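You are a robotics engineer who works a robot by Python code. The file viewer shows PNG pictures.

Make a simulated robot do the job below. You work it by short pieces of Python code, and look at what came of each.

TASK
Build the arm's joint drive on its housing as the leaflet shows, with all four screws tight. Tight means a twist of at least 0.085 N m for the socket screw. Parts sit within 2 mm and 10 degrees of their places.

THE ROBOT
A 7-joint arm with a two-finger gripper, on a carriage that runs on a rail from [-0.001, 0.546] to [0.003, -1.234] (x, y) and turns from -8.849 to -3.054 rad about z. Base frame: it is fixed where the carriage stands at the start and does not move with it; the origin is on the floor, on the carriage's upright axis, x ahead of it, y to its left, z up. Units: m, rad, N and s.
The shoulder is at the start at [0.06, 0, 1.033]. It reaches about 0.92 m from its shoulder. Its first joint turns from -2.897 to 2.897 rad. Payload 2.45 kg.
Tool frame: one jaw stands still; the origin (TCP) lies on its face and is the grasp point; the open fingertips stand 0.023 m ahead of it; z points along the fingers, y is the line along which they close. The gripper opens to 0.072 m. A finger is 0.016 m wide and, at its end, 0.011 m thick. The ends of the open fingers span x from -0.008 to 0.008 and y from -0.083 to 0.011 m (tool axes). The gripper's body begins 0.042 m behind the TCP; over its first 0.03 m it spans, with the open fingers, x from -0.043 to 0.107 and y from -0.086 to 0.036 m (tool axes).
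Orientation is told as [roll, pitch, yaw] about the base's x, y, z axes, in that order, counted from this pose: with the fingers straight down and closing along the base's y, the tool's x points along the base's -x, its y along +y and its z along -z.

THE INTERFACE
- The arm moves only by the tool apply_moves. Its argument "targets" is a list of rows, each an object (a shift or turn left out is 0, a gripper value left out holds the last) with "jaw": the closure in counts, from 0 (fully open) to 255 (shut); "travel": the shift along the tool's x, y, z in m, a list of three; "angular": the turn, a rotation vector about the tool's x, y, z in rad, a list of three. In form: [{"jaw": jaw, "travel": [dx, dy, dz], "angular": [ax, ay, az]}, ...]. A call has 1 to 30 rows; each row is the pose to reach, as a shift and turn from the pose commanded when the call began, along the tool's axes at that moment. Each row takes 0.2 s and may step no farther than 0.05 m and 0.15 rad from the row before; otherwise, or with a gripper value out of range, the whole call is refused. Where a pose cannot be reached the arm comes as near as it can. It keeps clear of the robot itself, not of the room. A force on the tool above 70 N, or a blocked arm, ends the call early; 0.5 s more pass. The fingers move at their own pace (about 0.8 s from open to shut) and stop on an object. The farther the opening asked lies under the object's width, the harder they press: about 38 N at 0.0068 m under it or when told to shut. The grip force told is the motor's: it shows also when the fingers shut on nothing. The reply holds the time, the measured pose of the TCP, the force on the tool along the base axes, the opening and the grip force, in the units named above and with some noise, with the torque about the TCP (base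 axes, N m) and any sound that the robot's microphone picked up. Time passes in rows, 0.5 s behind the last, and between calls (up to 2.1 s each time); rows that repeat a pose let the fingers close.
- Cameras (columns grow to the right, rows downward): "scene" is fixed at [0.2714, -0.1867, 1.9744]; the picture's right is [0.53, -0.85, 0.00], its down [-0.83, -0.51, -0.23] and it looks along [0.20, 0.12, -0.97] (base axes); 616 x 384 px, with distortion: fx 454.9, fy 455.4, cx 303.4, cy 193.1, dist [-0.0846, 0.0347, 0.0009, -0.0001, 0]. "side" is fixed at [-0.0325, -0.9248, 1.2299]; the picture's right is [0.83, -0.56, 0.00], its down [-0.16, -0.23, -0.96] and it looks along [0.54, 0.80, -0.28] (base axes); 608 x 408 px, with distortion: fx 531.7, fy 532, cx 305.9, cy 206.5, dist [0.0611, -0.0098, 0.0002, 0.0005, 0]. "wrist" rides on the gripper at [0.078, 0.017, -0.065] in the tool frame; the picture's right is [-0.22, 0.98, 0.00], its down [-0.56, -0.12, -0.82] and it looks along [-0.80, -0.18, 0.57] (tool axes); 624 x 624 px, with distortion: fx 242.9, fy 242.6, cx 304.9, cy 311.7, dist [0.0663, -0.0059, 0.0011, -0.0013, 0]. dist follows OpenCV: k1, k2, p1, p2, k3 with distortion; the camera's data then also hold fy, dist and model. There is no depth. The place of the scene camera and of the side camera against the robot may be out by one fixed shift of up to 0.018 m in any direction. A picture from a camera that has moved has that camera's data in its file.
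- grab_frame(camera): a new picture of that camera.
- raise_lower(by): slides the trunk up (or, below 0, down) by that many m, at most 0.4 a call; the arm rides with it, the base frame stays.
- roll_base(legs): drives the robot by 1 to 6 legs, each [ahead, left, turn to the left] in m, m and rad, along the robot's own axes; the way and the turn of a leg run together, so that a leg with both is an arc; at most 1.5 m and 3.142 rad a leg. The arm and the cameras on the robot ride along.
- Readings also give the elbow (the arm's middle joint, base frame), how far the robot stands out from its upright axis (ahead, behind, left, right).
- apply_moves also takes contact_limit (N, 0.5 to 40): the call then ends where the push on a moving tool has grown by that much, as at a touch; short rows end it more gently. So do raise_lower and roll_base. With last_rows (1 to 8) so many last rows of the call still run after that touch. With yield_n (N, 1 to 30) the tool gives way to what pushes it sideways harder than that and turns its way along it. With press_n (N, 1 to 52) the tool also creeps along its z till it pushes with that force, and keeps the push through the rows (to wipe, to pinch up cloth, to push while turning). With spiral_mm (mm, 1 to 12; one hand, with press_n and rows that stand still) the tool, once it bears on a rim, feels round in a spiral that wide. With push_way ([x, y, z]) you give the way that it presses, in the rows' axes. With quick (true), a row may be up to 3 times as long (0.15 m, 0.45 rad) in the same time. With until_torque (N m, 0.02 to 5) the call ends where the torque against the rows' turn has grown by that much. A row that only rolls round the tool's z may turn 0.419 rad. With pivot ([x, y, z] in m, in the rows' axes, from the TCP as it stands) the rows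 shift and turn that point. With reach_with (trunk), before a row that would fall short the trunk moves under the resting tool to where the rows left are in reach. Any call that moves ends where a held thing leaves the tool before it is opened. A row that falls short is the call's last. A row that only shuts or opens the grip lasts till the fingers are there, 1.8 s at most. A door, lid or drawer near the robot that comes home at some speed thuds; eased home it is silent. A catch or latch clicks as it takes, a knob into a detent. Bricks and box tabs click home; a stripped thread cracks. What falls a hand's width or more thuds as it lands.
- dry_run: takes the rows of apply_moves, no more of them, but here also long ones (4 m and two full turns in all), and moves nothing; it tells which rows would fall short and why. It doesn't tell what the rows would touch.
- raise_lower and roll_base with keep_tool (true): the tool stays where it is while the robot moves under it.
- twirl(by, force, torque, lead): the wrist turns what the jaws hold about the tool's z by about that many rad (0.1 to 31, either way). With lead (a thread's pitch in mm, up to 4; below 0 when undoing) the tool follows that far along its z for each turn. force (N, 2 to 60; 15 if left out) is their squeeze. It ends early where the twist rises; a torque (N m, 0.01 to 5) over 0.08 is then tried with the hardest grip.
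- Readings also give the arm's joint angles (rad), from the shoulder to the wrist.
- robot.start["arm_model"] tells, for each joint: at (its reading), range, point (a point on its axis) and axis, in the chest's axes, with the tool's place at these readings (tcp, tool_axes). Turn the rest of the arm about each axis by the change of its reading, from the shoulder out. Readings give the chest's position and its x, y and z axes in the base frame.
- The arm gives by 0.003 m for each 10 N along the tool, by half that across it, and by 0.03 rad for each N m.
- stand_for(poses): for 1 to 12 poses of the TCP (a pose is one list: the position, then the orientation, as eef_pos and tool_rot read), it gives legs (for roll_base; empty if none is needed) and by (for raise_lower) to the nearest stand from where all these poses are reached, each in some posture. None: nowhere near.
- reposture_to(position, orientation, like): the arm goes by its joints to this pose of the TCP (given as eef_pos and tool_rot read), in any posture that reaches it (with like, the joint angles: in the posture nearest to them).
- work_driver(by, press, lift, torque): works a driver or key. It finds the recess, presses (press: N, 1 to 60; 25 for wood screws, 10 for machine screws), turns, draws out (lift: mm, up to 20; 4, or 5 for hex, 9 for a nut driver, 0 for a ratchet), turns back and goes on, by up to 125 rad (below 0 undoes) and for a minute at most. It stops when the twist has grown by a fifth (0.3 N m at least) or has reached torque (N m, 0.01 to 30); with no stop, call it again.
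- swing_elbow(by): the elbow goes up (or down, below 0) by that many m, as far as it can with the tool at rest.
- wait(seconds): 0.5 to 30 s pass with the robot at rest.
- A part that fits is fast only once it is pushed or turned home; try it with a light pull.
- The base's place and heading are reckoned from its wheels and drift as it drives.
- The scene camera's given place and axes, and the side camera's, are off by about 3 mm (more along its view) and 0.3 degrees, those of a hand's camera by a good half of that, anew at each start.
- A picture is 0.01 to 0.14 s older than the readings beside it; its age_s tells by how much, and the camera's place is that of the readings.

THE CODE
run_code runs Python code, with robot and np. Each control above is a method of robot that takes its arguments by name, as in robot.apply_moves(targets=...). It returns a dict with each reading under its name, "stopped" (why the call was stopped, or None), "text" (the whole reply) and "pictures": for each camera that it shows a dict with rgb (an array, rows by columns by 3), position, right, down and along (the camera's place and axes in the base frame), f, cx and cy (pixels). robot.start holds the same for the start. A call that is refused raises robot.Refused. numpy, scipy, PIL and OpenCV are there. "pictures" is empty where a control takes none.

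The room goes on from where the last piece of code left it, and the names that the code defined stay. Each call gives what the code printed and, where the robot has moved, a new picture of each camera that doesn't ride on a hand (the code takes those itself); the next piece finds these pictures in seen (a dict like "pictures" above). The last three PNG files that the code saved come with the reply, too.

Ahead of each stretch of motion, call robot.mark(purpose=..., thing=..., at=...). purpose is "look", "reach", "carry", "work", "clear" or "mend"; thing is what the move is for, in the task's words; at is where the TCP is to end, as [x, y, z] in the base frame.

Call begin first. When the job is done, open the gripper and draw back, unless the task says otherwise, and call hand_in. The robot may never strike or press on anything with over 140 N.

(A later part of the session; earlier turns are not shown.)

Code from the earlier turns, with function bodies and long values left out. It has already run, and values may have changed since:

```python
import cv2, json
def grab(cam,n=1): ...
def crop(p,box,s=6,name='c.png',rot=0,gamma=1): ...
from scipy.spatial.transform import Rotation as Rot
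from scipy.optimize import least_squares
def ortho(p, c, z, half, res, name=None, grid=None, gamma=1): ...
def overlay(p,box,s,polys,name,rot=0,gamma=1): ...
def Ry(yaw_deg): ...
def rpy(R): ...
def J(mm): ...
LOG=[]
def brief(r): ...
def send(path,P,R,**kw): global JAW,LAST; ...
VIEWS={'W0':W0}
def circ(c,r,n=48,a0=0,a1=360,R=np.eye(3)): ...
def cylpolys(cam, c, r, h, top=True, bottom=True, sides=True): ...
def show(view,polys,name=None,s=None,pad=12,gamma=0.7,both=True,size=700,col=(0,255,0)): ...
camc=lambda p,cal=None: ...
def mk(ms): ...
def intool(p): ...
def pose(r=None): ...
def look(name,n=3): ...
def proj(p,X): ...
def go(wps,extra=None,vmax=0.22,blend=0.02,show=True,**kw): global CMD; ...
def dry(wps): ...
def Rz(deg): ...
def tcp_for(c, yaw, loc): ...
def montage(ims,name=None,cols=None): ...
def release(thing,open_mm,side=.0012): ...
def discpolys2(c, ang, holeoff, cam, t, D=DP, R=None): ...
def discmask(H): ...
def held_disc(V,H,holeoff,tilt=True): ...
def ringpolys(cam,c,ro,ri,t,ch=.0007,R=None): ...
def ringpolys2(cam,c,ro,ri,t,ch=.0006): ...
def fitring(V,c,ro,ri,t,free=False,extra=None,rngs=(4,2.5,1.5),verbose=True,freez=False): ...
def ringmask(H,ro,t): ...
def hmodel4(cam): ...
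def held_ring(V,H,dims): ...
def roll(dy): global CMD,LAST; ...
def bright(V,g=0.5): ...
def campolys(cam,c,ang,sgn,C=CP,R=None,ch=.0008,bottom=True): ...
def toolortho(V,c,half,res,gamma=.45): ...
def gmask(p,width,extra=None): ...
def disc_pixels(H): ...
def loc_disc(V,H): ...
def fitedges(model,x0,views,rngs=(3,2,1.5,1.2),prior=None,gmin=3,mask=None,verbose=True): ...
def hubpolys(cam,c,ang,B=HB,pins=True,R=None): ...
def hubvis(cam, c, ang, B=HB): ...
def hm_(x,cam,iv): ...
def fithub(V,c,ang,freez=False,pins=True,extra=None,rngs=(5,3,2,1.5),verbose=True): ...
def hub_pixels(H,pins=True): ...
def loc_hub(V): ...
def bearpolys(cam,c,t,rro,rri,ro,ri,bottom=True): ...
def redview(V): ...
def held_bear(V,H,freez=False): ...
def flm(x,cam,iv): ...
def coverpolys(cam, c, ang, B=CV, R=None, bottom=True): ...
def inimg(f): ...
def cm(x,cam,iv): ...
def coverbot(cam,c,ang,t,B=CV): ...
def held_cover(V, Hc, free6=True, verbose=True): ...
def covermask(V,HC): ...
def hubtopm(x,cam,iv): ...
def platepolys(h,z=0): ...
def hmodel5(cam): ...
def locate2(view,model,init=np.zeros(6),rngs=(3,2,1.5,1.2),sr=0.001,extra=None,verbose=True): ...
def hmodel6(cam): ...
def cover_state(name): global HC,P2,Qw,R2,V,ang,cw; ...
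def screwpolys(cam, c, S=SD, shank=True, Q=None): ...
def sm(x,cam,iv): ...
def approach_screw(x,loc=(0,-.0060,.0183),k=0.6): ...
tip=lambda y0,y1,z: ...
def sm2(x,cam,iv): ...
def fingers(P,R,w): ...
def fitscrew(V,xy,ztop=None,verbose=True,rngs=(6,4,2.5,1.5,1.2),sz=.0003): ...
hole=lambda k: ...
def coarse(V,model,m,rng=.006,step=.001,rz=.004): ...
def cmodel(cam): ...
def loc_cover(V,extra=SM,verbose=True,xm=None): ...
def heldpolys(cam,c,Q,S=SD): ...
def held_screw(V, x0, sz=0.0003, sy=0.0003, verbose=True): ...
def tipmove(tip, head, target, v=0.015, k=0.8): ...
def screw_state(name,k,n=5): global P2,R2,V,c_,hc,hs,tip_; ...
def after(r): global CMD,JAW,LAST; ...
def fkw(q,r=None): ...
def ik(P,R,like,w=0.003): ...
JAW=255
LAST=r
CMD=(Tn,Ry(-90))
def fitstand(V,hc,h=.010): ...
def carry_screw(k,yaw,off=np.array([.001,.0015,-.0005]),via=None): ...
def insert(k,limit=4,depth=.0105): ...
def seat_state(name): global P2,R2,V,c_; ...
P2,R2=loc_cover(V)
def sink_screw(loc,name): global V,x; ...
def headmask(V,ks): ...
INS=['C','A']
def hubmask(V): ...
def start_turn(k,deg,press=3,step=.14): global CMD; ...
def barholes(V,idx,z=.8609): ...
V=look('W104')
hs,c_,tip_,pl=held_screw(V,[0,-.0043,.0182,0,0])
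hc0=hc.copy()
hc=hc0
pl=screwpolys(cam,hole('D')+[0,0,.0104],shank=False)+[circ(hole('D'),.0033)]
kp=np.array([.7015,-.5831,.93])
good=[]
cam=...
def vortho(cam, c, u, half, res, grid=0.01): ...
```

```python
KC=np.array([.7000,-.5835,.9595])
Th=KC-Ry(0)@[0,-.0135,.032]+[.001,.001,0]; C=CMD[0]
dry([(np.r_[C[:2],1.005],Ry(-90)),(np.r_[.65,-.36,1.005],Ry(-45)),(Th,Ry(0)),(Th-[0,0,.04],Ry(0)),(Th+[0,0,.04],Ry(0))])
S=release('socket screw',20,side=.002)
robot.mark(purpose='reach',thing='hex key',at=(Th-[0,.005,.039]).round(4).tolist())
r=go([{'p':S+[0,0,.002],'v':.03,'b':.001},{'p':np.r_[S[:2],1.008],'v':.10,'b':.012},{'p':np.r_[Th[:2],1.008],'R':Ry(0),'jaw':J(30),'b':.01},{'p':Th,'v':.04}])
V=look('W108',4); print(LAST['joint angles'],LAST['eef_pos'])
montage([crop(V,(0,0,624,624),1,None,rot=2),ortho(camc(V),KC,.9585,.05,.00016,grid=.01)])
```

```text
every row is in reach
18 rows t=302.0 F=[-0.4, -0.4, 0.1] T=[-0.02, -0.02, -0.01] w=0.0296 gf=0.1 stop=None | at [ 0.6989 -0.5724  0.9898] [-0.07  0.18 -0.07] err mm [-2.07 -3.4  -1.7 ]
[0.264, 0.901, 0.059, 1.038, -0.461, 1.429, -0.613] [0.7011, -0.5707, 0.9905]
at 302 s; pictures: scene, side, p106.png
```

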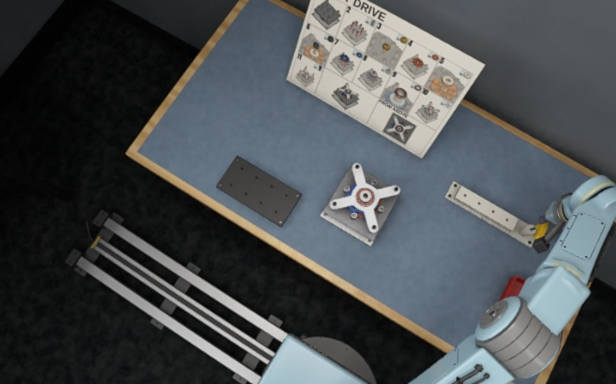

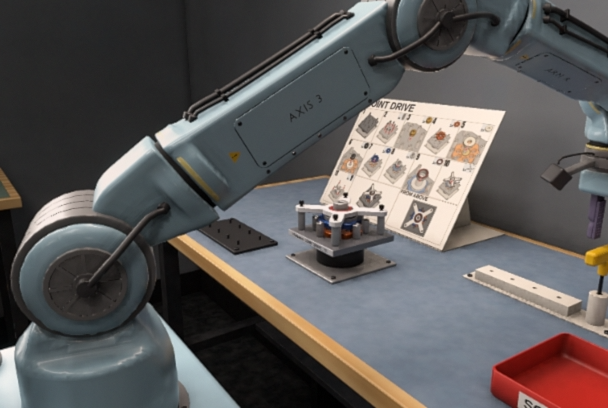

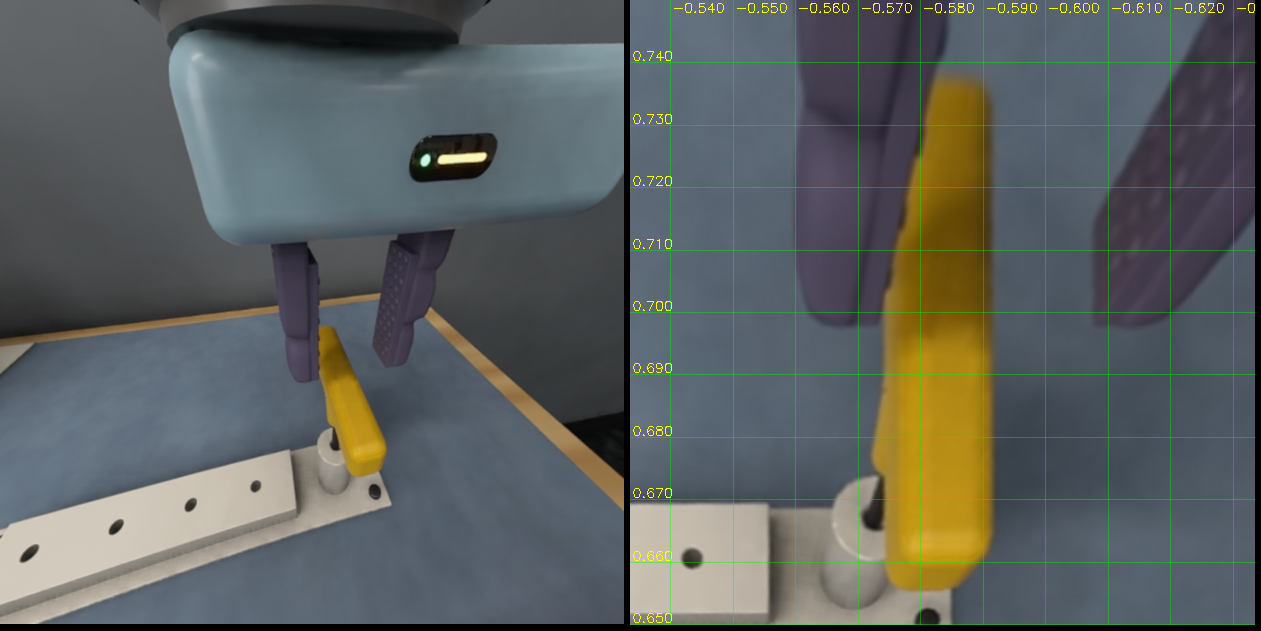

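```python
def holderm(x,cam,iv): return cylpolys(cam,[x[0],x[1],x[2]],x[3],x[2]-.8432,top='far')
def ymask(V):
    r_=V['rgb'].astype(float); y=((r_[...,0]-r_[...,2])>45)&(r_[...,0]>1.6*r_[...,2]); return cv2.dilate(y.astype(np.uint8),np.ones((5,5),np.uint8))>0
vs=[VIEWS[k] for k in('W108','W76','W77b','W87')]; ms=[gmask(v,v['width'])|ymask(v) for v in vs]
for v,m in zip(vs,ms): fitedges(holderm,[.70,-.5835,.8885,.012],[v],mask=inimg(mk([m])),rngs=(6,4,2.5,1.5),prior=lambda y:(y[3]-.012)/.001,gmin=2)
xk=fitedges(holderm,[.70,-.5835,.8885,.012],vs,mask=inimg(mk(ms)),rngs=(6,4,2.5,1.5),gmin=2)
x1=fitedges(holderm,xk,[V],mask=inimg(mk(ms[:1])),rngs=(4,2.5,1.5),prior=lambda y:(y[2:]-xk[2:])/.00005,gmin=2)
def handlepolys(cam,c,ang,hl,hw,hh,rr=.003,Q=None):
    # silhouette of a rounded box (top centre c) as the hull of its corner balls
    Q=Rz(ang) if Q is None else Q
    cs_=np.array([[a*(hl-rr),b*(hw-rr),z] for a in(-1,1) for b in(-1,1) for z in(-rr,-hh+rr)])@Q.T+c
    pts=[]
    for p in cs_:
        d=p-cam['position']; d/=np.linalg.norm(d); e1=np.cross(d,[0,1,0]); e1/=np.linalg.norm(e1); e2=np.cross(d,e1); a=np.linspace(0,2*np.pi,48,endpoint=False)
        pts.append(p+rr*(np.cos(a)[:,None]*e1+np.sin(a)[:,None]*e2))
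    return np.concatenate(pts)
def ysil(V):
    r_=V['rgb'].astype(float); s=(r_[...,0]-r_[...,2])/(r_[...,0]+r_[...,2]+10); return s
P,R=pose(); print('holder axis in tool',R.T@(np.r_[x1[:2],.9595]-P)*1000)
hp=handlepolys(camc(V),np.r_[x1[:2],.9595],0,.040,.008,.0195); uv=proj(camc(V),hp); hull=cv2.convexHull(uv.astype(np.float32),returnPoints=False)[:,0]
montage([show(V,holderm(x1,camc(V),0)+[hp[np.r_[hull,hull[0]]]],size=800)])
```

```text
fit [ 0.7006 -0.5853  0.8877  0.0118] n 44 med px 0.3
fit [ 0.7015 -0.5858  0.8878  0.0121] n 60 med px 0.1
fit [ 0.7011 -0.5876  0.888   0.0121] n 54 med px 0.11
fit [ 0.7018 -0.5859  0.8876  0.012 ] n 59 med px 0.11
fit [ 0.7013 -0.5855  0.888   0.012 ] n 196 med px 0.35
fit [ 0.7007 -0.5853  0.888   0.012 ] n 42 med px 0.29
holder axis in tool [ -1.9046 -12.8654  30.3116]
at 302 s; pictures: p107.png
```

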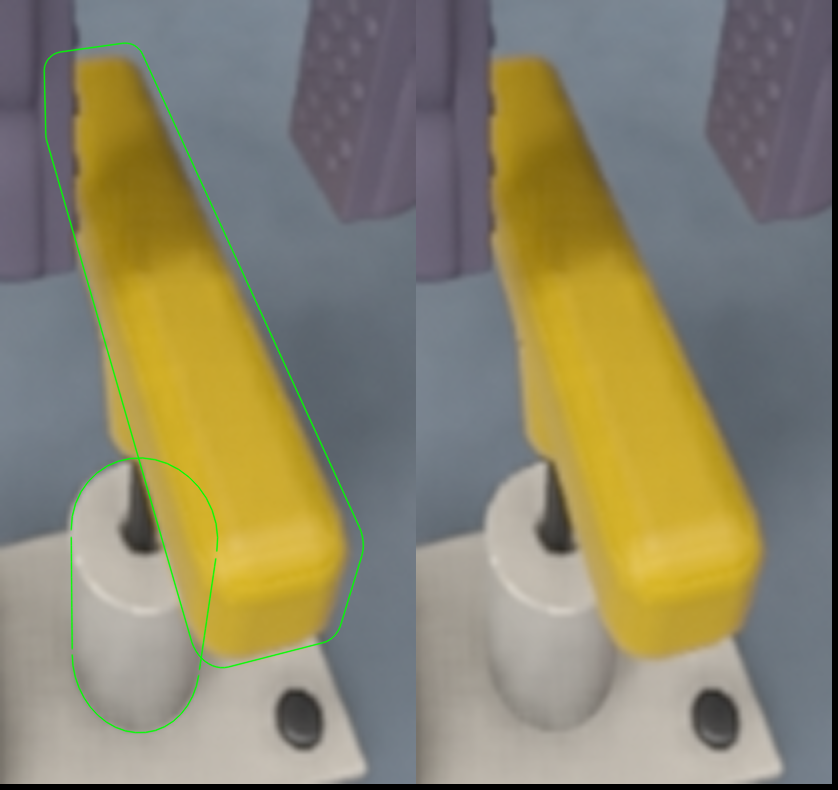

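```python
from skimage import measure as _m
```

```text
Traceback (most recent call last):
  File "code167", line 1, in <module>
    from skimage import measure as _m
ModuleNotFoundError: No module named 'skimage'
at 302 s; pictures: none, as the robot has not moved
```

```python
def ycontour(V,extra=None):
    r_=V['rgb'].astype(np.float32); s=cv2.resize((r_[...,0]-r_[...,2])/(r_[...,0]+r_[...,2]+10),None,fx=4,fy=4,interpolation=cv2.INTER_CUBIC)
    cs_,_=cv2.findContours((s>0.3).astype(np.uint8),cv2.RETR_EXTERNAL,cv2.CHAIN_APPROX_NONE); out=[]
    for c in cs_:
        if len(c)<200: continue
        M=np.zeros(s.shape,np.uint8); cv2.drawContours(M,[c],-1,1,-1)
        if s[M>0].mean()>.55: out.append((c[::4,0]+.5)/4-.5)
    p=np.concatenate(out); m=gmask(V,V['width'],extra)
    return p[inimg(mk([m]))(p,0)>0]
def hulldist(uv,p):
    h=cv2.convexHull(uv.astype(np.float32),returnPoints=False)[:,0]; a=uv[h]; b=np.roll(a,-1,0); t=b-a; L=np.linalg.norm(t,axis=1); k=L>1e-6; a,t=a[k],t[k]/L[k,None]
    n=np.stack([t[:,1],-t[:,0]],1); n*=np.sign(((a-uv.mean(0))*n).sum(1))[:,None]
    return ((p[:,None]-a[None])*n[None]).sum(-1).max(1)
vs=[VIEWS[k] for k in('W108','W76','W81')]; cams=[camc(v) for v in vs]; cts=[ycontour(v) for v in vs]
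def res(x):
    o=[hulldist(proj(c,handlepolys(c,x[:3]+(0 if i==0 else x[5+3*i:8+3*i]),x[3],*x[4:8])),p) for i,(c,p) in enumerate(zip(cams,cts))]
    return np.r_[np.concatenate(o),x[8:]/.001]
x=least_squares(res,np.r_[.7000,-.5845,.958,0,.039,.0075,.018,.003,np.zeros(6)],loss='cauchy',f_scale=.5,x_scale=np.r_[[.001]*3,1,[.001]*10]).x; print(x.round(4),np.median(np.abs(res(x))))
KH=x[4:8].copy(); KC=x[:3].copy(); kang=x[3]; print('in tool',R.T@(KC-P)*1000)
def hullpoly(cam,hp):
    h=cv2.convexHull(proj(cam,hp).astype(np.float32),returnPoints=False)[:,0]; return hp[np.r_[h,h[0]]]
montage([show(v,[hullpoly(c,handlepolys(c,x[:3]+(0 if i==0 else x[5+3*i:8+3*i]),x[3],*x[4:8]))],size=550,both=False) for i,(v,c) in enumerate(zip(vs,cams))])
```

```text
[ 0.7007 -0.5849  0.9587  0.7271  0.0395  0.0078  0.0208  0.0051  0.002  -0.0077  0.0013 -0.0001  0.0001  0.0014] 0.18532168063582222
in tool [ -1.831  -12.4407  31.1114]
at 302 s; pictures: p108.png
```

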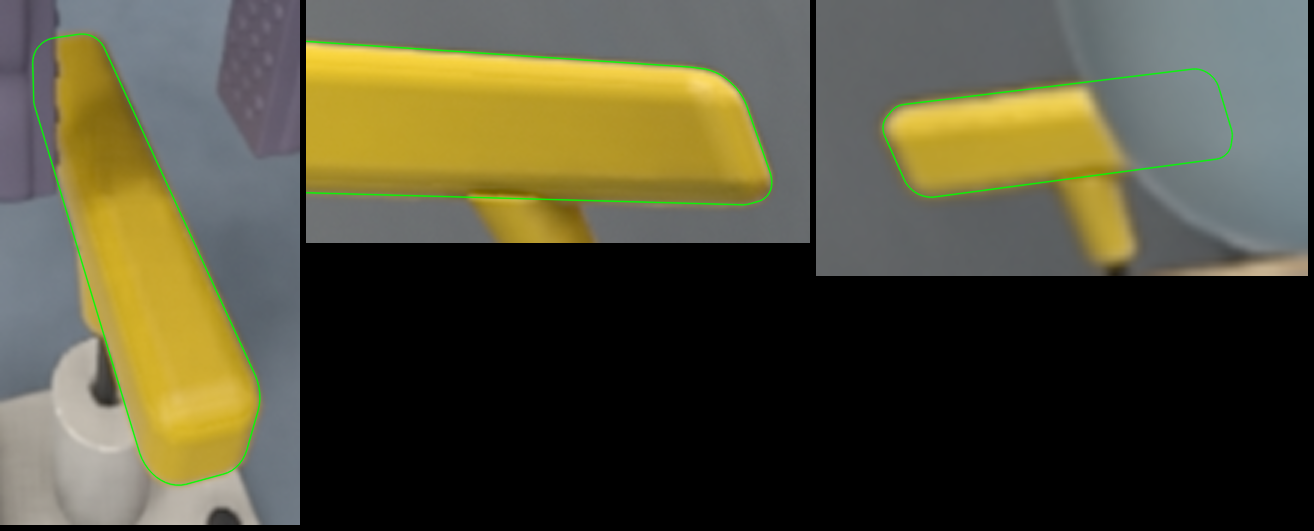

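```python
loc=R.T@(KC-P); C,Rc=CMD; l=np.array([loc[0]+.0003,loc[1]+.0098,0])
r=go([{'p':C+Rc@(l+[0,0,.008]),'R':Ry(0.4),'v':.03,'b':.003},{'p':C+Rc@(l+[0,0,.028]),'v':.03,'b':.002},{'p':C+Rc@(l+[0,-.0008,.0375]),'v':.02}],contact_limit=6)
V=look('W109',4); P,R=pose()
def fithandle(V,c,ang,sz=.0005):
    cam=camc(V); ct=ycontour(V)
    f=lambda x:np.r_[hulldist(proj(cam,handlepolys(cam,x[:3],x[3],*KH)),ct),(x[2]-c[2])/sz]
    x=least_squares(f,np.r_[c,ang],loss='cauchy',f_scale=.5,x_scale=[.001,.001,.001,1]).x; return x,hullpoly(cam,handlepolys(cam,x[:3],x[3],*KH))
x,pl=fithandle(V,KC,kang); print('handle in tool',R.T@(x[:3]-P)*1000,x[3]-rpy(R)[2])
x1=fitedges(holderm,xk,[V],mask=inimg(mk([gmask(V,V['width'])|ymask(V)])),rngs=(5,3,2,1.5),prior=lambda y:(y[2:]-xk[2:])/.00005,gmin=2); print('holder in tool',R.T@(x1[:3]-P)*1000)
montage([show(V,[pl]+holderm(x1,camc(V),0),size=800)])
```

```text
8 rows t=304.0 F=[0.8, 0.1, 0.2] T=[-0.01, -0.02, -0.03] w=0.0296 gf=0.1 stop=None | at [ 0.7012 -0.5753  0.9541] [-0.03  0.02  0.39] err mm [-1.37 -2.88  0.12]
handle in tool [ 0.6221 -9.0548 -6.2218] 0.5495950770589066
fit [ 0.7017 -0.5851  0.888   0.012 ] n 50 med px 0.3
holder in tool [-0.4928 -9.7891 66.1502]
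at 304 s; pictures: scene, side, p109.png
```

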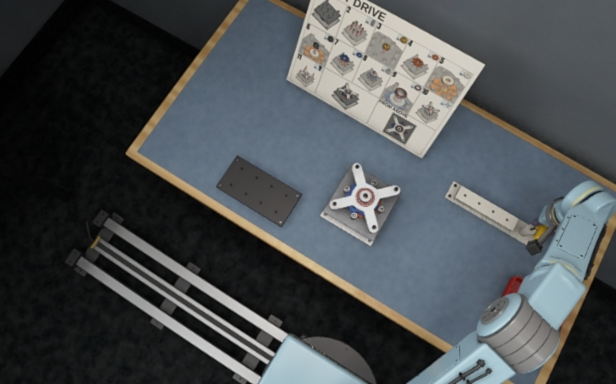

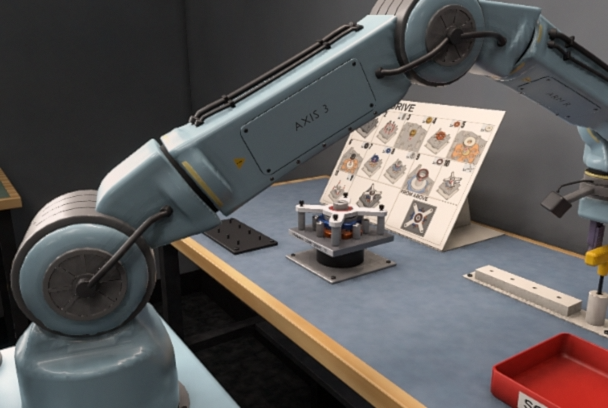

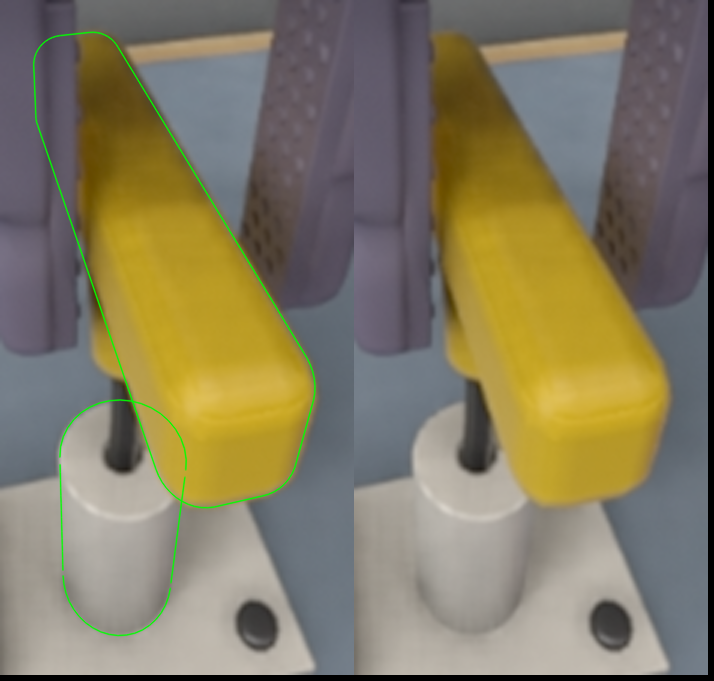

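```python
C,Rc=CMD
r=go([{'p':C+Rc@[0,-.0020,0],'v':.008}],extra=[JAW,255,255,255])
V=look('W110',4); P,R=pose(); KPICK=(CMD[0].copy(),CMD[1].copy(),P.copy())
x,pl=fithandle(V,x[:3],x[3]); print('handle in tool',R.T@(x[:3]-P)*1000,x[3]-rpy(R)[2])
x1=fitedges(holderm,x1,[V],mask=inimg(mk([gmask(V,V['width'])|ymask(V)])),rngs=(5,3,2,1.5),prior=lambda y:(y[2:]-xk[2:])/.00005,gmin=2); HOLD=R.T@(x1[:3]-P); print('holder in tool',HOLD*1000)
a=show(V,[pl]+holderm(x1,camc(V),0),size=600,both=False)
assert .011<LAST['width']<.017
robot.mark(purpose='carry',thing='hex key',at=[.593,-.238,1.07])
C=CMD[0]; r=go([{'p':C+[0,0,.058],'v':.025}],contact_limit=10)
V=look('W111',5)
montage([a,crop(V,(0,0,624,624),1,None,rot=2)])
```

```text
6 rows t=305.8 F=[1.0, -0.8, 0.0] T=[-0.01, -0.01, 0.05] w=0.0146 gf=37.7 stop=None | at [ 0.7019 -0.5762  0.954 ] [0.01 0.1  0.44] err mm [-0.64 -1.8   0.03]
handle in tool [ 1.4117 -6.8081 -6.3987] 0.7606279303504395
fit [ 0.7014 -0.5833  0.888   0.012 ] n 50 med px 0.17
holder in tool [ 0.4611 -7.1044 66.0489]
12 rows t=308.6 F=[0.0, -0.6, -0.5] T=[0.04, 0.03, 0.0] w=0.0146 gf=37.8 stop=None | at [ 0.7021 -0.5763  1.0118] [-0.01  0.03  0.46] err mm [-0.45 -1.9  -0.22]
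at 309 s; pictures: scene, side, p110.png
```

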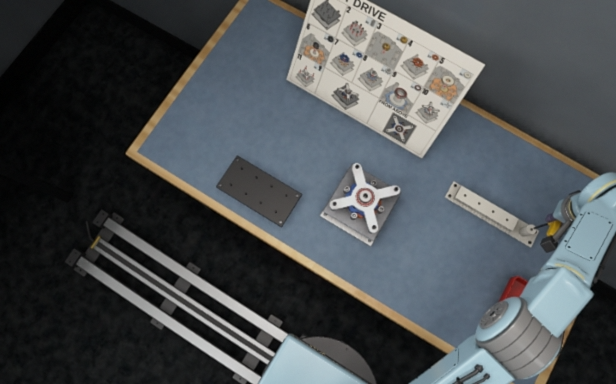

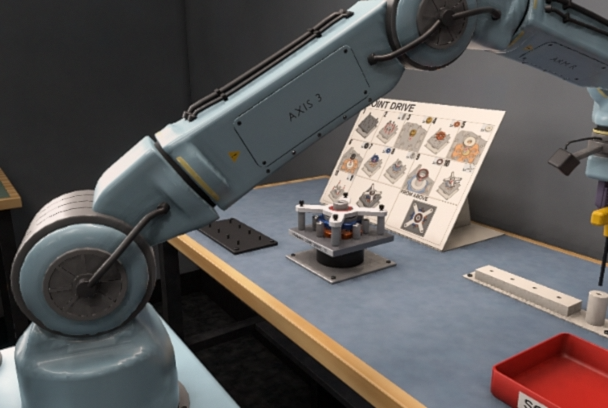

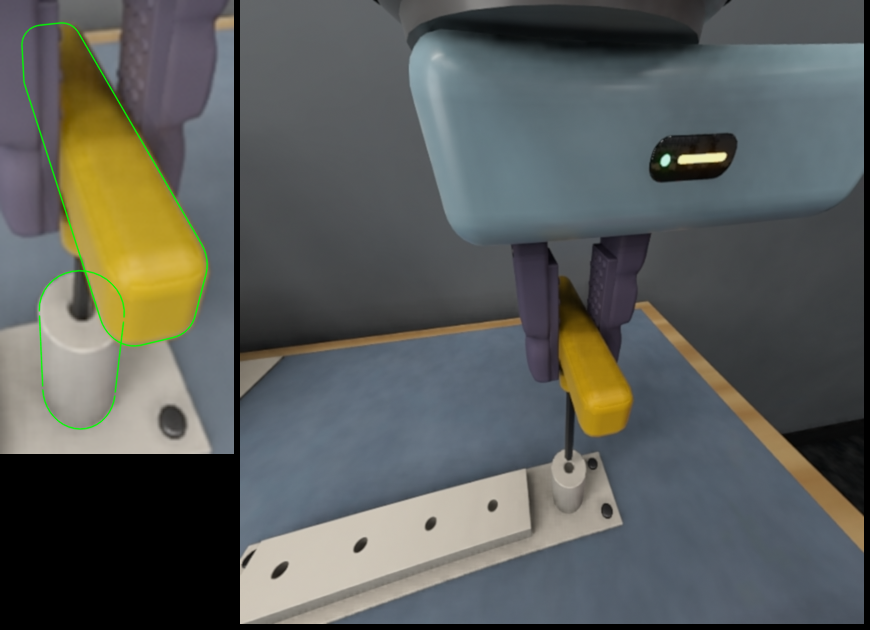

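```python
def keypolys(cam,P,R,K,r_=.0027):
    # K: x,y of the tip, z of the tip, lean x, lean y (tool axes)
    up=-np.array([K[3],K[4],1.]); up/=np.linalg.norm(up); e1=np.cross([0,1,0],up); e1/=np.linalg.norm(e1); Q=R@np.stack([e1,np.cross(up,e1),up],1)
    L=K[2]-.050; top=P+R@K[:3]+Q[:,2]*L; cl={'position':Q.T@(cam['position']-top)}
    return [top+p@Q.T for p in cylpolys(cl,np.zeros(3),r_,L,top=False)]
def fitkey(V,K,sx=.0002,sz=1,verbose=True,rngs=(5,3,2,1.5,1.2)):
    P,R=intool(V); K=np.array(K,float)
    x=fitedges(lambda x,cam,iv:keypolys(cam,P,R,x[:5],x[5]),np.r_[K,.0027],[V],mask=mk([ymask(V)]),rngs=rngs,gmin=2,prior=lambda y:np.r_[(y[0]-K[0])/sx,(y[2]-K[2])/sz,y[3]/.001,(y[1]-y[4]*(y[2]-.003)+.0070)/.0005],verbose=verbose)
    return x[:5],keypolys(camc(V),P,R,x[:5],x[5])
K,pl=fitkey(V,[.0006,-.007,.108,0,0]); print(K*1000)
P,R=pose(); S2=grab('side',8); cs=camc(S2); uv=proj(cs,np.array([P+R@K[:3]]))[0]; b=(568,int(uv[1])-60,608,int(uv[1])+40)
montage([show(V,pl,size=700,gamma=.6,pad=14),overlay(cs,b,8,[(p,(0,255,0)) for p in keypolys(cs,P,R,K)+holderm(x1,cs,0)],None),crop(cs,b,8,None)])
```

```text
fit [ 0.0006 -0.0072  0.1091 -0.      0.0003  0.0025] n 48 med px 0.11
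[  0.612   -7.2194 109.0751  -0.031    0.2521]
at 309 s; pictures: p111.png
```

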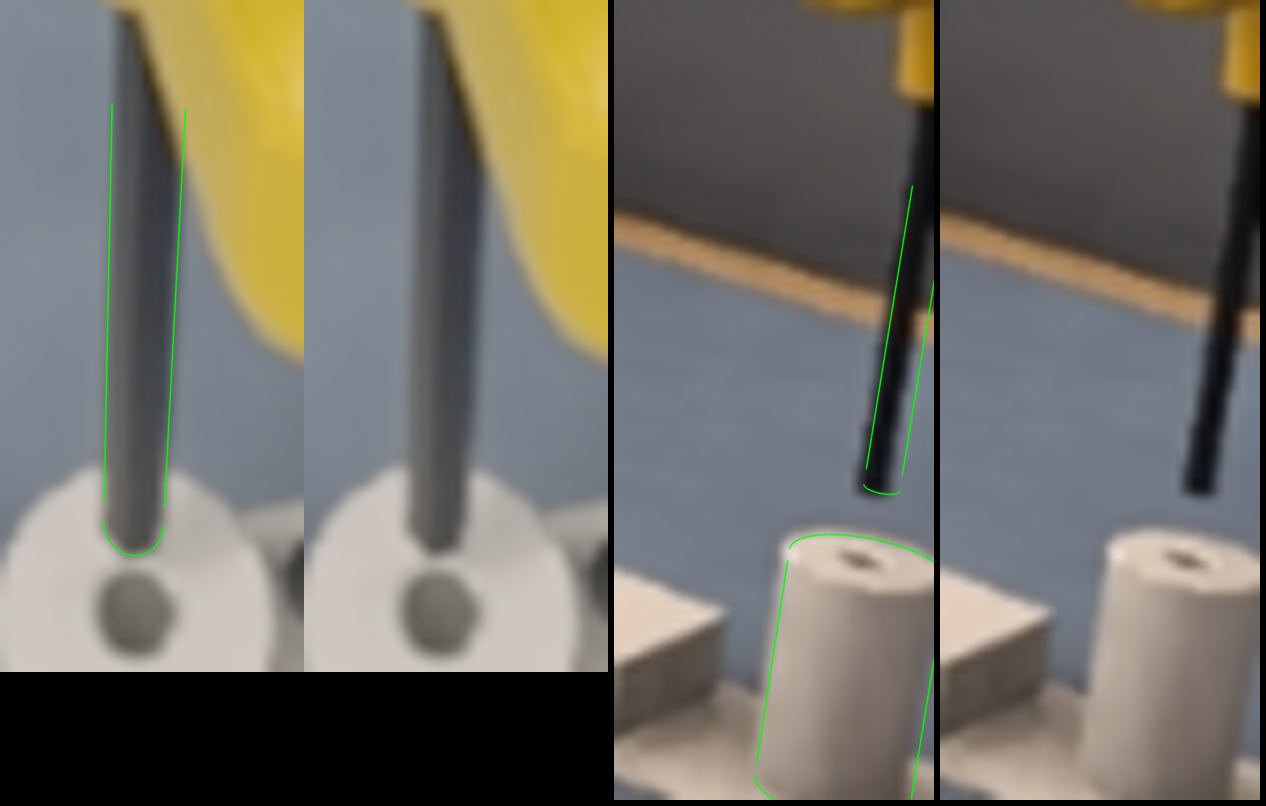

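```python
K=np.array([.0007,-.0072,.1097,0,0]); HH={'C':.0097,'A':.0102,'B':.0103,'D':.0103}
kyaw=0
def key_target(k,yaw,gap=.006,off=np.array([.0003,.0003,0])): return tcp_for(hole(k)+[0,0,HH[k]+gap],yaw,K[:3])-off
T=key_target('C',kyaw); print(T); C=CMD[0]
robot.mark(purpose='carry',thing='hex key',at=T.round(4).tolist())
r=go([{'p':np.r_[C[0]-.03,C[1]+.09,1.086],'b':.05},{'p':np.r_[T[:2],1.086],'R':Ry(kyaw),'b':.008},{'p':T,'v':.04}]); print(LAST['joint angles'])
def keymask(V):
    P,R=intool(V); cam=camc(V); pts=np.r_[circ([K[0],K[1],.03],.005),circ([K[0],K[1],K[2]+.002],.0045)]@R.T+P
    return cv2.fillConvexPoly(np.zeros((624,624),np.uint8),cv2.convexHull(proj(cam,pts).astype(np.int32)),1)>0
def key_state(name,k):
    global V,P2,R2,K,ktip
    V=look(name,5); P2,R2=loc_cover(V,extra=None,xm=ymask(V)|keymask(V))
    Kn,pl=fitkey(V,K,sx=.002,sz=.0002,rngs=(2.5,1.5,1.2),verbose=False); ktip=P2+R2@K[:3]
    print('key fit',(Kn*1000).round(1),'| tip - hole',((ktip-hole(k))*1000).round(2),'| true-fk',((P2-pose()[0])*1000).round(1),rpy(R2).round(2))
    hp=screwpolys(camc(V),hole(k)+[0,0,HH[k]],shank=False)
    return [show(V,[p[len(p)//2:] if len(p)==16 else p for p in keypolys(camc(V),P2,R2,K)]+hp,size=600,gamma=.5,pad=10),show(V,cmodel(camc(V)),size=650,both=False)]
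montage(key_state('W112','C'))
```

```text
[ 0.5935 -0.2384  1.0705]
14 rows t=311.8 F=[0.5, 0.5, -0.7] T=[-0.01, -0.02, 0.04] w=0.0146 gf=37.4 stop=None | at [ 0.5914 -0.2405  1.0697] [-0.07  0.04 -0.06] err mm [-2.13 -2.08 -0.83]
[-0.246, 0.572, 0.12, 1.429, -0.454, 1.353, 0.0]
coarse [[1.0, 1.0, 0.0], [1.0, 1.0, -1.0], [1.0, 1.0, 1.0]] [7.25 7.22 7.12]
fit [ 0.0008  0.0007 -0.0001  0.0007 -0.0006 -0.0015] n 72 med px 0.14
key fit [  0.9  -7.2 109.7  -0.    0.1] | tip - hole [-1.66 -1.68 14.75] | true-fk [ 0.8  0.7 -0.1] [-0.02  0.   -0.14]
at 312 s; pictures: scene, side, p112.png
```

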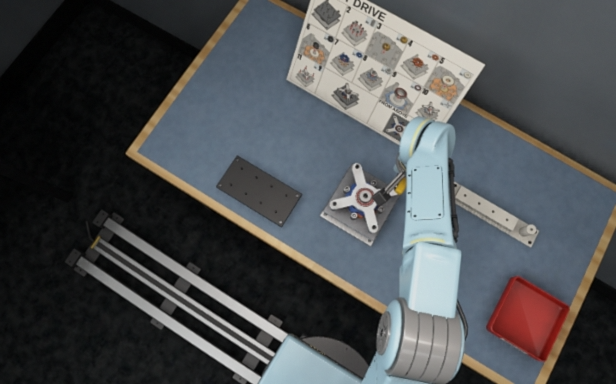

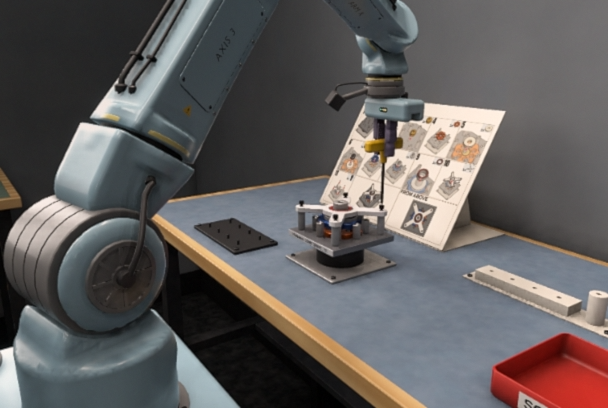

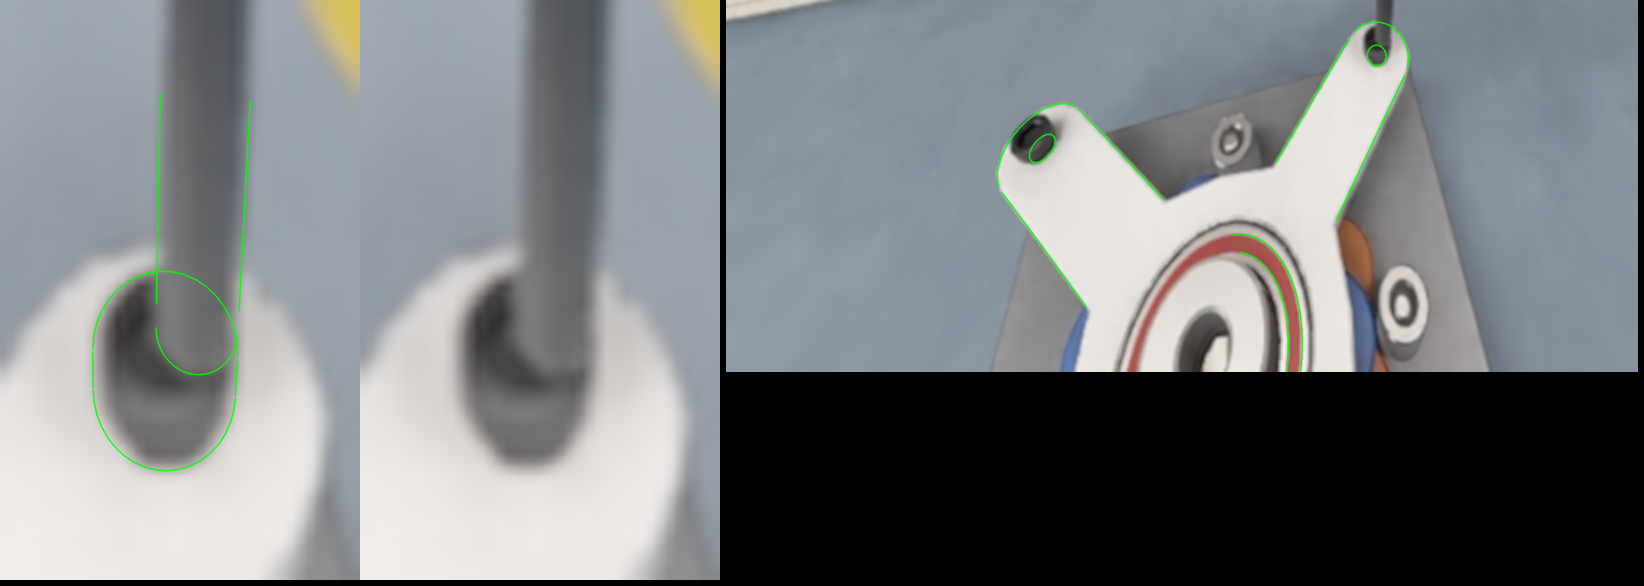

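```python
l=hole('C')-ktip; l[2]=0
r=go([{'p':CMD[0]+l*.85,'v':.01}])
montage(key_state('W113','C')[:1])
if np.linalg.norm((ktip-hole('C'))[:2])<.0013:
    robot.mark(purpose='work',thing='socket screw',at=(pose()[0]-[0,0,.012]).round(4).tolist())
    r=robot.work_driver(by=35,press=8,lift=5,torque=0.14); after(r); JAW=255
    print(pose()[0],rpy(pose()[1]))
    V=look('W114',5); montage([crop(V,(0,0,624,624),1,None,rot=2),crop(V,(262,130,332,230),6,None,rot=2,gamma=.6)])
```

```text
2 rows t=312.4 F=[-1.1, 0.2, -0.5] T=[0.0, 0.02, 0.0] w=0.0146 gf=37.9 stop=None | at [ 0.5925 -0.238   1.0687] [-0.1   0.16 -0.07] err mm [-2.43 -1.   -1.79]
coarse [[2.0, 1.0, 0.0], [2.0, 1.0, -1.0], [1.0, 0.0, 3.0]] [6.67 6.67 6.61]
fit [ 0.0015  0.0005  0.0004 -0.0001 -0.0005 -0.001 ] n 71 med px 0.19
key fit [  1.1  -7.2 109.7  -0.   -0.7] | tip - hole [-0.05  0.4  14.3 ] | true-fk [1.5 0.5 0.4] [-0.1   0.13 -0.13]
time_s: 384.5
eef_pos: [0.5928, -0.2428, 1.0679]
tool_rot: [0.065, -0.006, 1.972]
ft_force: [-0.6, 0.8, -0.9]
ft_torque: [-0.04, -0.02, 0.0]
width: 0.0146
finger_force: 38.0
joint angles: [-0.963, 1.22, -1.714, 1.384, 0.368, 2.285, 2.997]
elbow: [0.3058, -0.1275, 1.1754]
trunk travel left (down, up): [-0.513, 0.077]
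robot x, y, heading: [0.0023, -0.4197, 0.004]
stands out: [0.678, 0.228, 1.175, 1.026]
chest position: [0.0003, -0.4189, 1.03]
chest axes: [[1.0, 0.0039, 0.0], [-0.0039, 1.0, 0.0], [0.0, 0.0, 1.0]]
turned: 7.697
[ 0.5915 -0.2447  1.0687] [  3.7387  -0.3757 112.8703]
at 385 s; pictures: scene, side, p113.png, p114.png
```

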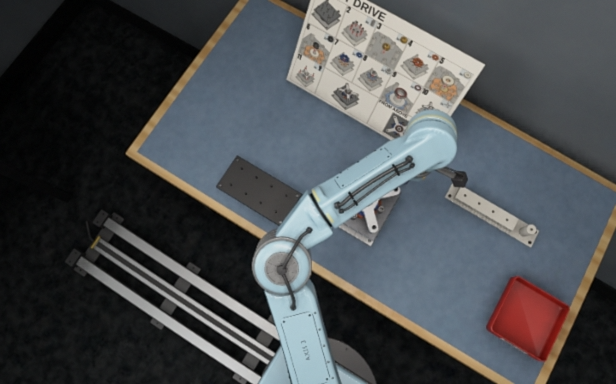

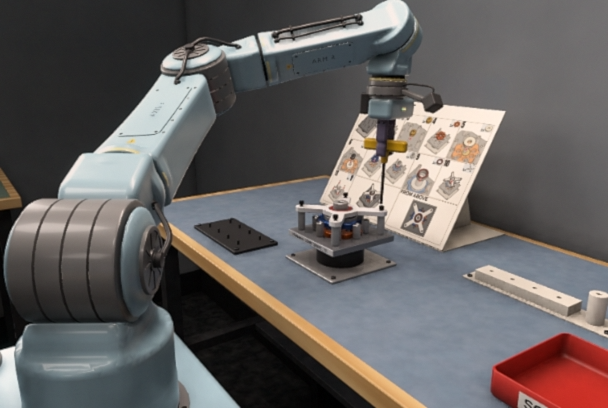

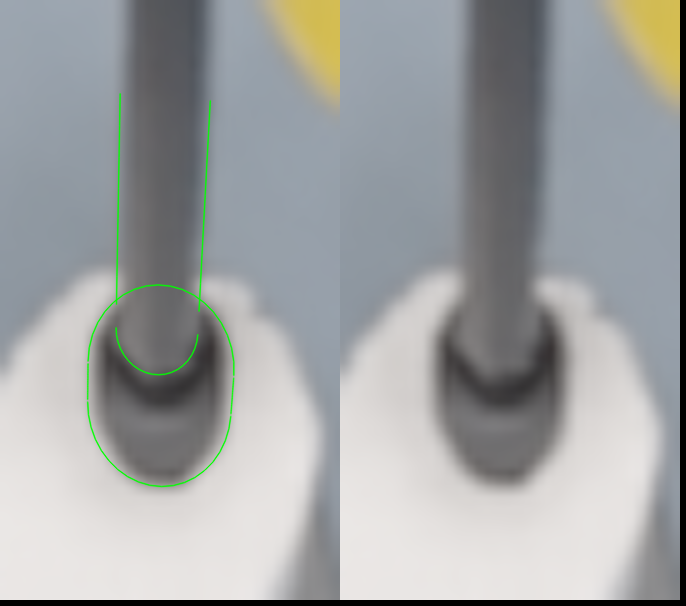

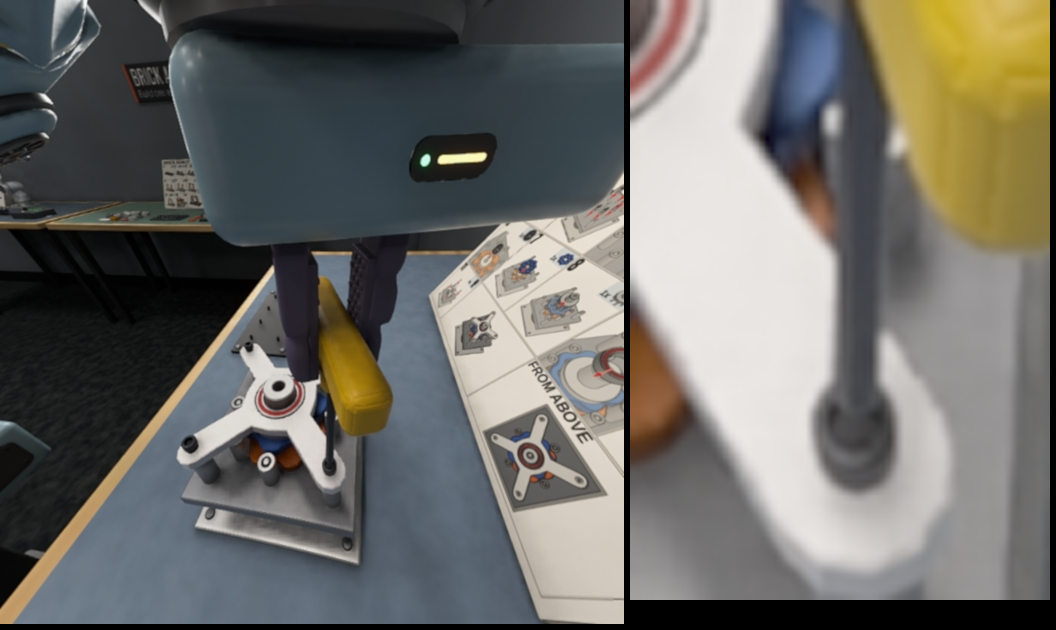

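```python
V0k=VIEWS['W111']
def keyframe(P,R,z):
    # z: x of the handle top's middle, y, z, lean x, lean y, yaw(deg); returns top centre, frame (z up the shaft), tip
    up=-np.array([z[3],z[4],1.]); up/=np.linalg.norm(up); e1=np.cross([0,1,0],up); e1/=np.linalg.norm(e1); Q=R@np.stack([e1,np.cross(up,e1),up],1)@Rz(z[5])
    c=P+R@z[:3]; return c,Q,c-Q[:,2]*KL[0]
KL=[.116]
def fitkey2(V,z0,freeL=False,verbose=True):
    P,R=intool(V); cam=camc(V); ct=ycontour(V); z0=np.array(z0,float); ym=ymask(V)
    def shaft(z):
        c,Q,t=keyframe(P,R,z); top=c-Q[:,2]*.056; cl={'position':Q.T@(cam['position']-top)}
        return [top+p@Q.T for p in cylpolys(cl,np.zeros(3),.0026,KL[0]-.056,top=False)]
    def pri(z):
        c,Q,t=keyframe(P,R,z); d=hulldist(proj(cam,handlepolys(cam,c,0,*KH,Q=Q)),ct); d=np.sign(d)*.4*np.sqrt(np.log1p((d/.4)**2))
        return np.r_[d*.5,(z[1]+z[4]*.01+.0069)/.0002,(z[5]-z0[5])/1.]
    z=least_squares(lambda z:np.r_[pri(z),z[4]/.01],z0,x_scale=[.001,.001,.001,.01,.01,1]).x
    z=fitedges(lambda z,c_,i_:shaft(z),z,[V],mask=mk([ym]),rngs=(6,4,2.5,1.5,1.2),gmin=2,prior=pri,verbose=verbose)
    c,Q,t=keyframe(P,R,z); return z,R.T@(t-P),shaft(z)+[hullpoly(cam,handlepolys(cam,c,0,*KH,Q=Q))]
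KZ0,kt,pl0=fitkey2(V0k,[.001,-.0069,-.0064,0,0,.5]); print('at pick: tip',(kt*1000).round(2),np.degrees(KZ0[3:5]))
print(fitkey2(VIEWS['W113'],KZ0)[1]*1000)
P2,R2=loc_cover(V,extra=None,xm=ymask(V)|keymask(V))
KZ,kt,pl=fitkey2(V,KZ0); print('now: tip',(kt*1000).round(2),np.degrees(KZ[3:5]))
c,Q,t=keyframe(P2,R2,KZ); print('tip - hole',((t-hole('C'))*1000).round(2),'shaft lean deg',np.degrees(Q[:2,2]))
montage([show(V0k,pl0,size=700,both=False),show(V,pl+cmodel(camc(V))+screwpolys(camc(V),hole('C')+[0,0,.0085],shank=False),size=900,both=False)])
```

```text
fit [ 0.0012 -0.0069 -0.006  -0.0101 -0.0046  1.0198] n 48 med px 0.11
at pick: tip [  0.04  -7.43 110.04] [-0.5799 -0.2617]
fit [ 0.0012 -0.0069 -0.0061 -0.0032 -0.003   0.8735] n 49 med px 0.17
[  0.8011  -7.2677 109.9327]
coarse [[2.0, 1.0, 1.0], [1.0, 2.0, -1.0], [2.0, 0.0, 2.0]] [6.93 6.92 6.89]
fit [ 0.0014  0.0014  0.0002 -0.0021  0.0004 -0.0003] n 111 med px 0.18
fit [ 0.0008 -0.0068 -0.0058 -0.0067 -0.0098  0.788 ] n 39 med px 0.29
now: tip [  0.04  -7.97 110.16] [-0.3821 -0.5638]
tip - hole [ 0.23  2.77 13.27] shaft lean deg [3.2396 0.6549]
at 385 s; pictures: p115.png
```

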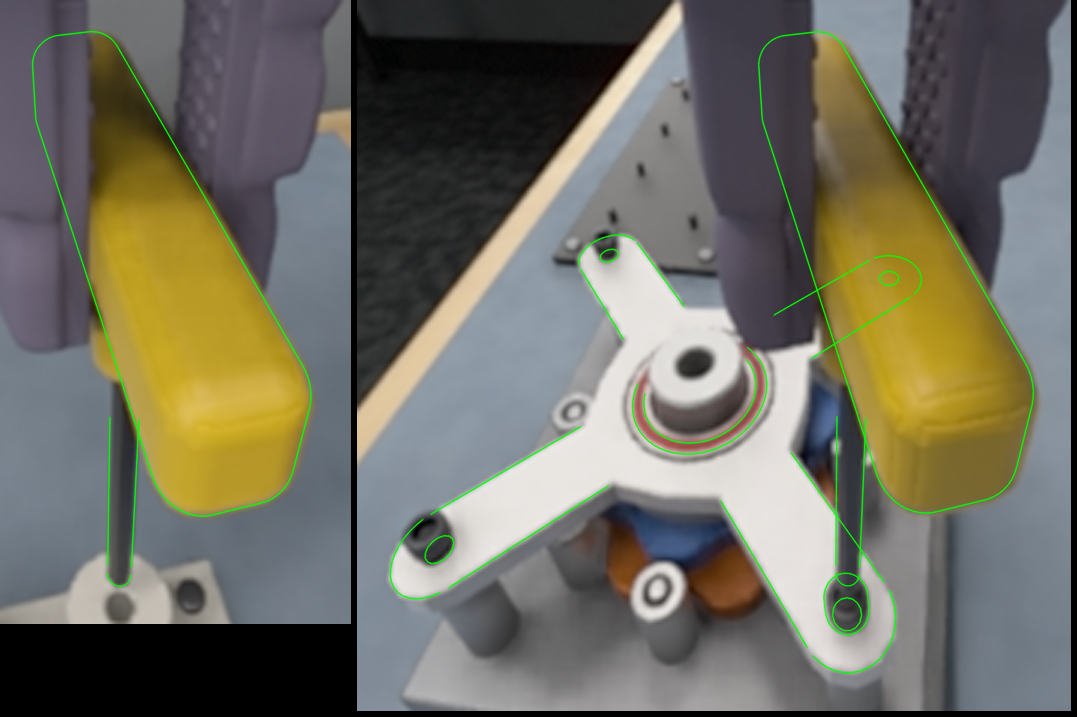

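```python
K=np.array([.0005,-.0078,.1101,0,0])
def roll_rows(tip,Rstart,ang,step,dz=0,ease=True):
    # poses that turn the hand about the vertical through the key's tip (ang > 0: counter-clockwise from above)
    n=max(1,int(np.ceil(abs(ang)/step))); w=np.r_[.45,np.ones(n-1),.55] if ease and n>2 else np.ones(n); s=np.cumsum(w)/w.sum(); out=[]
    for u in s:
        Rr=Rz(np.degrees(ang*u))@Rstart; out.append((tip+[0,0,dz*u]-Rr@K[:3],Rr,JAW))
    return out
JAW=255; C,Rc=CMD; y0=rpy(Rc)[2]; tipc=C+Rc@K[:3]; d=hole('C')+[0,0,.0125]-(P2+R2@K[:3]); print(d*1000)
Rs=Ry(y0+6); tipn=tipc+d
path=[(tipn-Rs@K[:3],Rs,JAW)]+roll_rows(tipn,Rs,np.radians(354-1.5),.3)
robot.mark(purpose='work',thing='socket screw',at=path[-1][0].round(4).tolist())
try:
    r=send(path,C,Rc)
except robot.Refused as e: print('refused',e)
else:
    CMD=(path[-1][0],path[-1][1]); print(len(path),brief(r),pose()[0]-CMD[0],rpy(pose()[1]),r['joint angles'],r['elbow']); HH['C']=.0085
    montage(key_state('W115','C'))
```

```text
[-0.2583 -2.2793 -0.8425]
refused row 3 steps farther than a row can; nothing moved
at 385 s; pictures: scene, side
```

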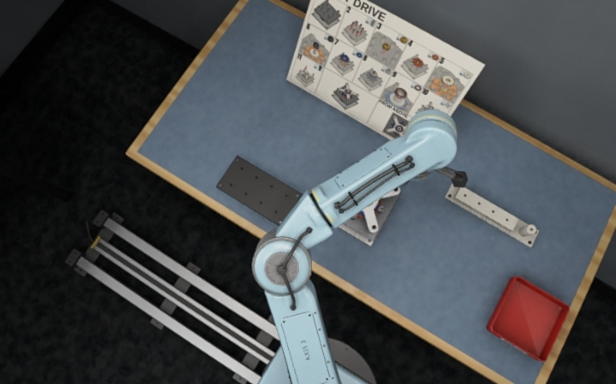

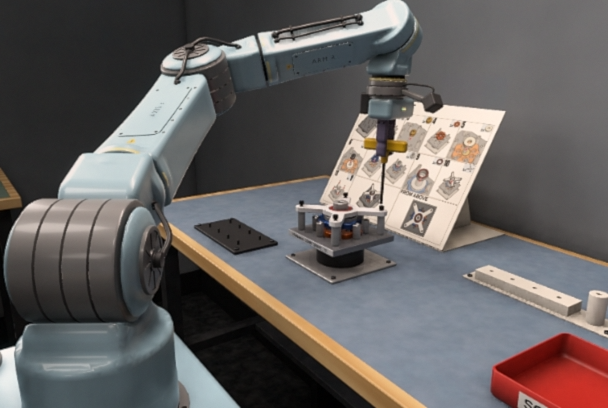

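```python
def spin(ang,step,dz=0,pre=None,**kw):
    # roll about the key's tip; ang > 0 tightens (clockwise from above); dz: advance along the key
    global CMD,LAST
    n=max(1,int(np.ceil(abs(ang)/step))); w=np.r_[.45,np.ones(n-1),.55] if n>2 else np.ones(n); s=np.cumsum(w)/w.sum()
    rows=(pre or [])+[{'travel':[0,0,float(dz*u+(pre[-1]['travel'][2] if pre else 0))],'angular':[0,0,float(ang*u)]} for u in s]
    r=robot.apply_moves(targets=rows,pivot=K[:3].tolist(),**kw); LAST=r; LOG.append(r['text'])
    C,Rc=CMD; tip=C+Rc@K[:3]; Pn,Rn=pose()
    if r['stopped']:
        e=Rot.from_matrix(Rc.T@Rn).as_rotvec()[2]; cand=e+2*np.pi*np.arange(-2,3); ok=cand[(cand*np.sign(ang)>-.2)&(cand*np.sign(ang)<abs(ang)+.2)]; a=ok[0] if len(ok) else e
    else: a=ang
    Rr=Rc@Rot.from_rotvec([0,0,a]).as_matrix(); p=tip+Rc[:,2]*rows[-1]['travel'][2]*(a/ang)-Rr@K[:3]
    if kw.get('press_n'): p[2]=Pn[2]-.0003*kw['press_n']
    CMD=(p,Rr); print(len(rows),'rows, turned',round(a,3),brief(r),'| z',round(Pn[2],4),LAST['eef_pos'][2],'err',((Pn-p)*1000).round(1),rpy(Rn).round(2),'j7',r['joint angles'][6],'j3',r['joint angles'][2]); return r,a
r=go([{'p':tipn-Rs@K[:3],'R':Rs,'v':.03}])
r,a=spin(-np.radians(354-1.5),.3)
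HH['C']=.0085; montage(key_state('W115','C'))
```

```text
2 rows t=385.4 F=[-0.3, 0.1, -0.4] T=[0.0, 0.01, 0.0] w=0.0146 gf=38.3 stop=None | at [ 0.5852 -0.2498  1.0688] [  0.27  -0.05 119.08] err mm [0.59 0.   1.24]
Traceback (most recent call last):
  File "code176", line 15, in <module>
    r,a=spin(-np.radians(354-1.5),.3)
        ~~~~^^^^^^^^^^^^^^^^^^^^^^^^^
  File "code176", line 6, in spin
    r=robot.apply_moves(targets=rows,pivot=K[:3].tolist(),**kw); LAST=r; LOG.append(r['text'])
Refused: row 2 steps farther than a row can; nothing moved
at 385 s; pictures: scene, side
```

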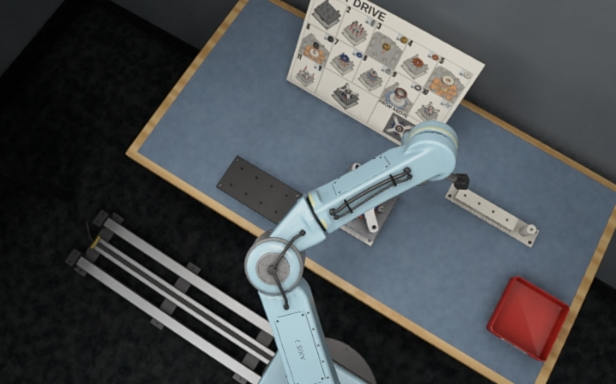

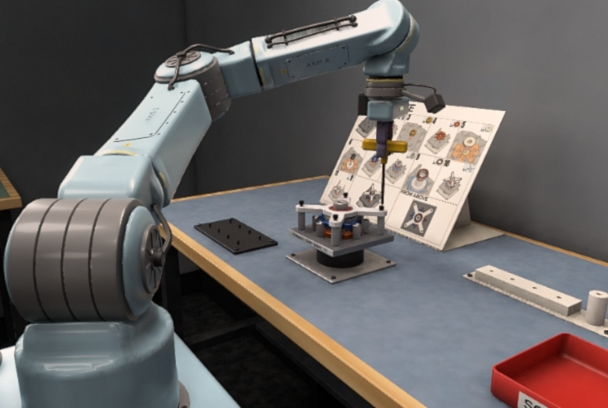

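```python
r,a=spin(-np.radians(354-1.5),.27,quick=True)
HH['C']=.0085; montage(key_state('W115','C'))
```

```text
24 rows, turned -6.152 t=390.7 F=[-0.6, -1.0, -0.1] T=[0.0, 0.0, 0.0] w=0.0146 gf=37.8 stop=None | z 1.0691 1.0681 err [-0.2  1.7  1.6] [ -0.02   0.03 111.76] j7 -2.051 j3 -0.101
coarse [[1.0, 0.0, -1.0], [2.0, -1.0, 1.0], [2.0, -1.0, 0.0]] [6.87 6.83 6.82]
fit [ 0.0011 -0.0001 -0.0005 -0.0019  0.     -0.0023] n 115 med px 0.15
key fit [  2.2  -7.3 110.1   0.   -4.2] | tip - hole [-0.47  0.14 13.4 ] | true-fk [ 1.1 -0.1 -0.5] [  0.03   0.13 111.63]
at 391 s; pictures: scene, side, p116.png
```

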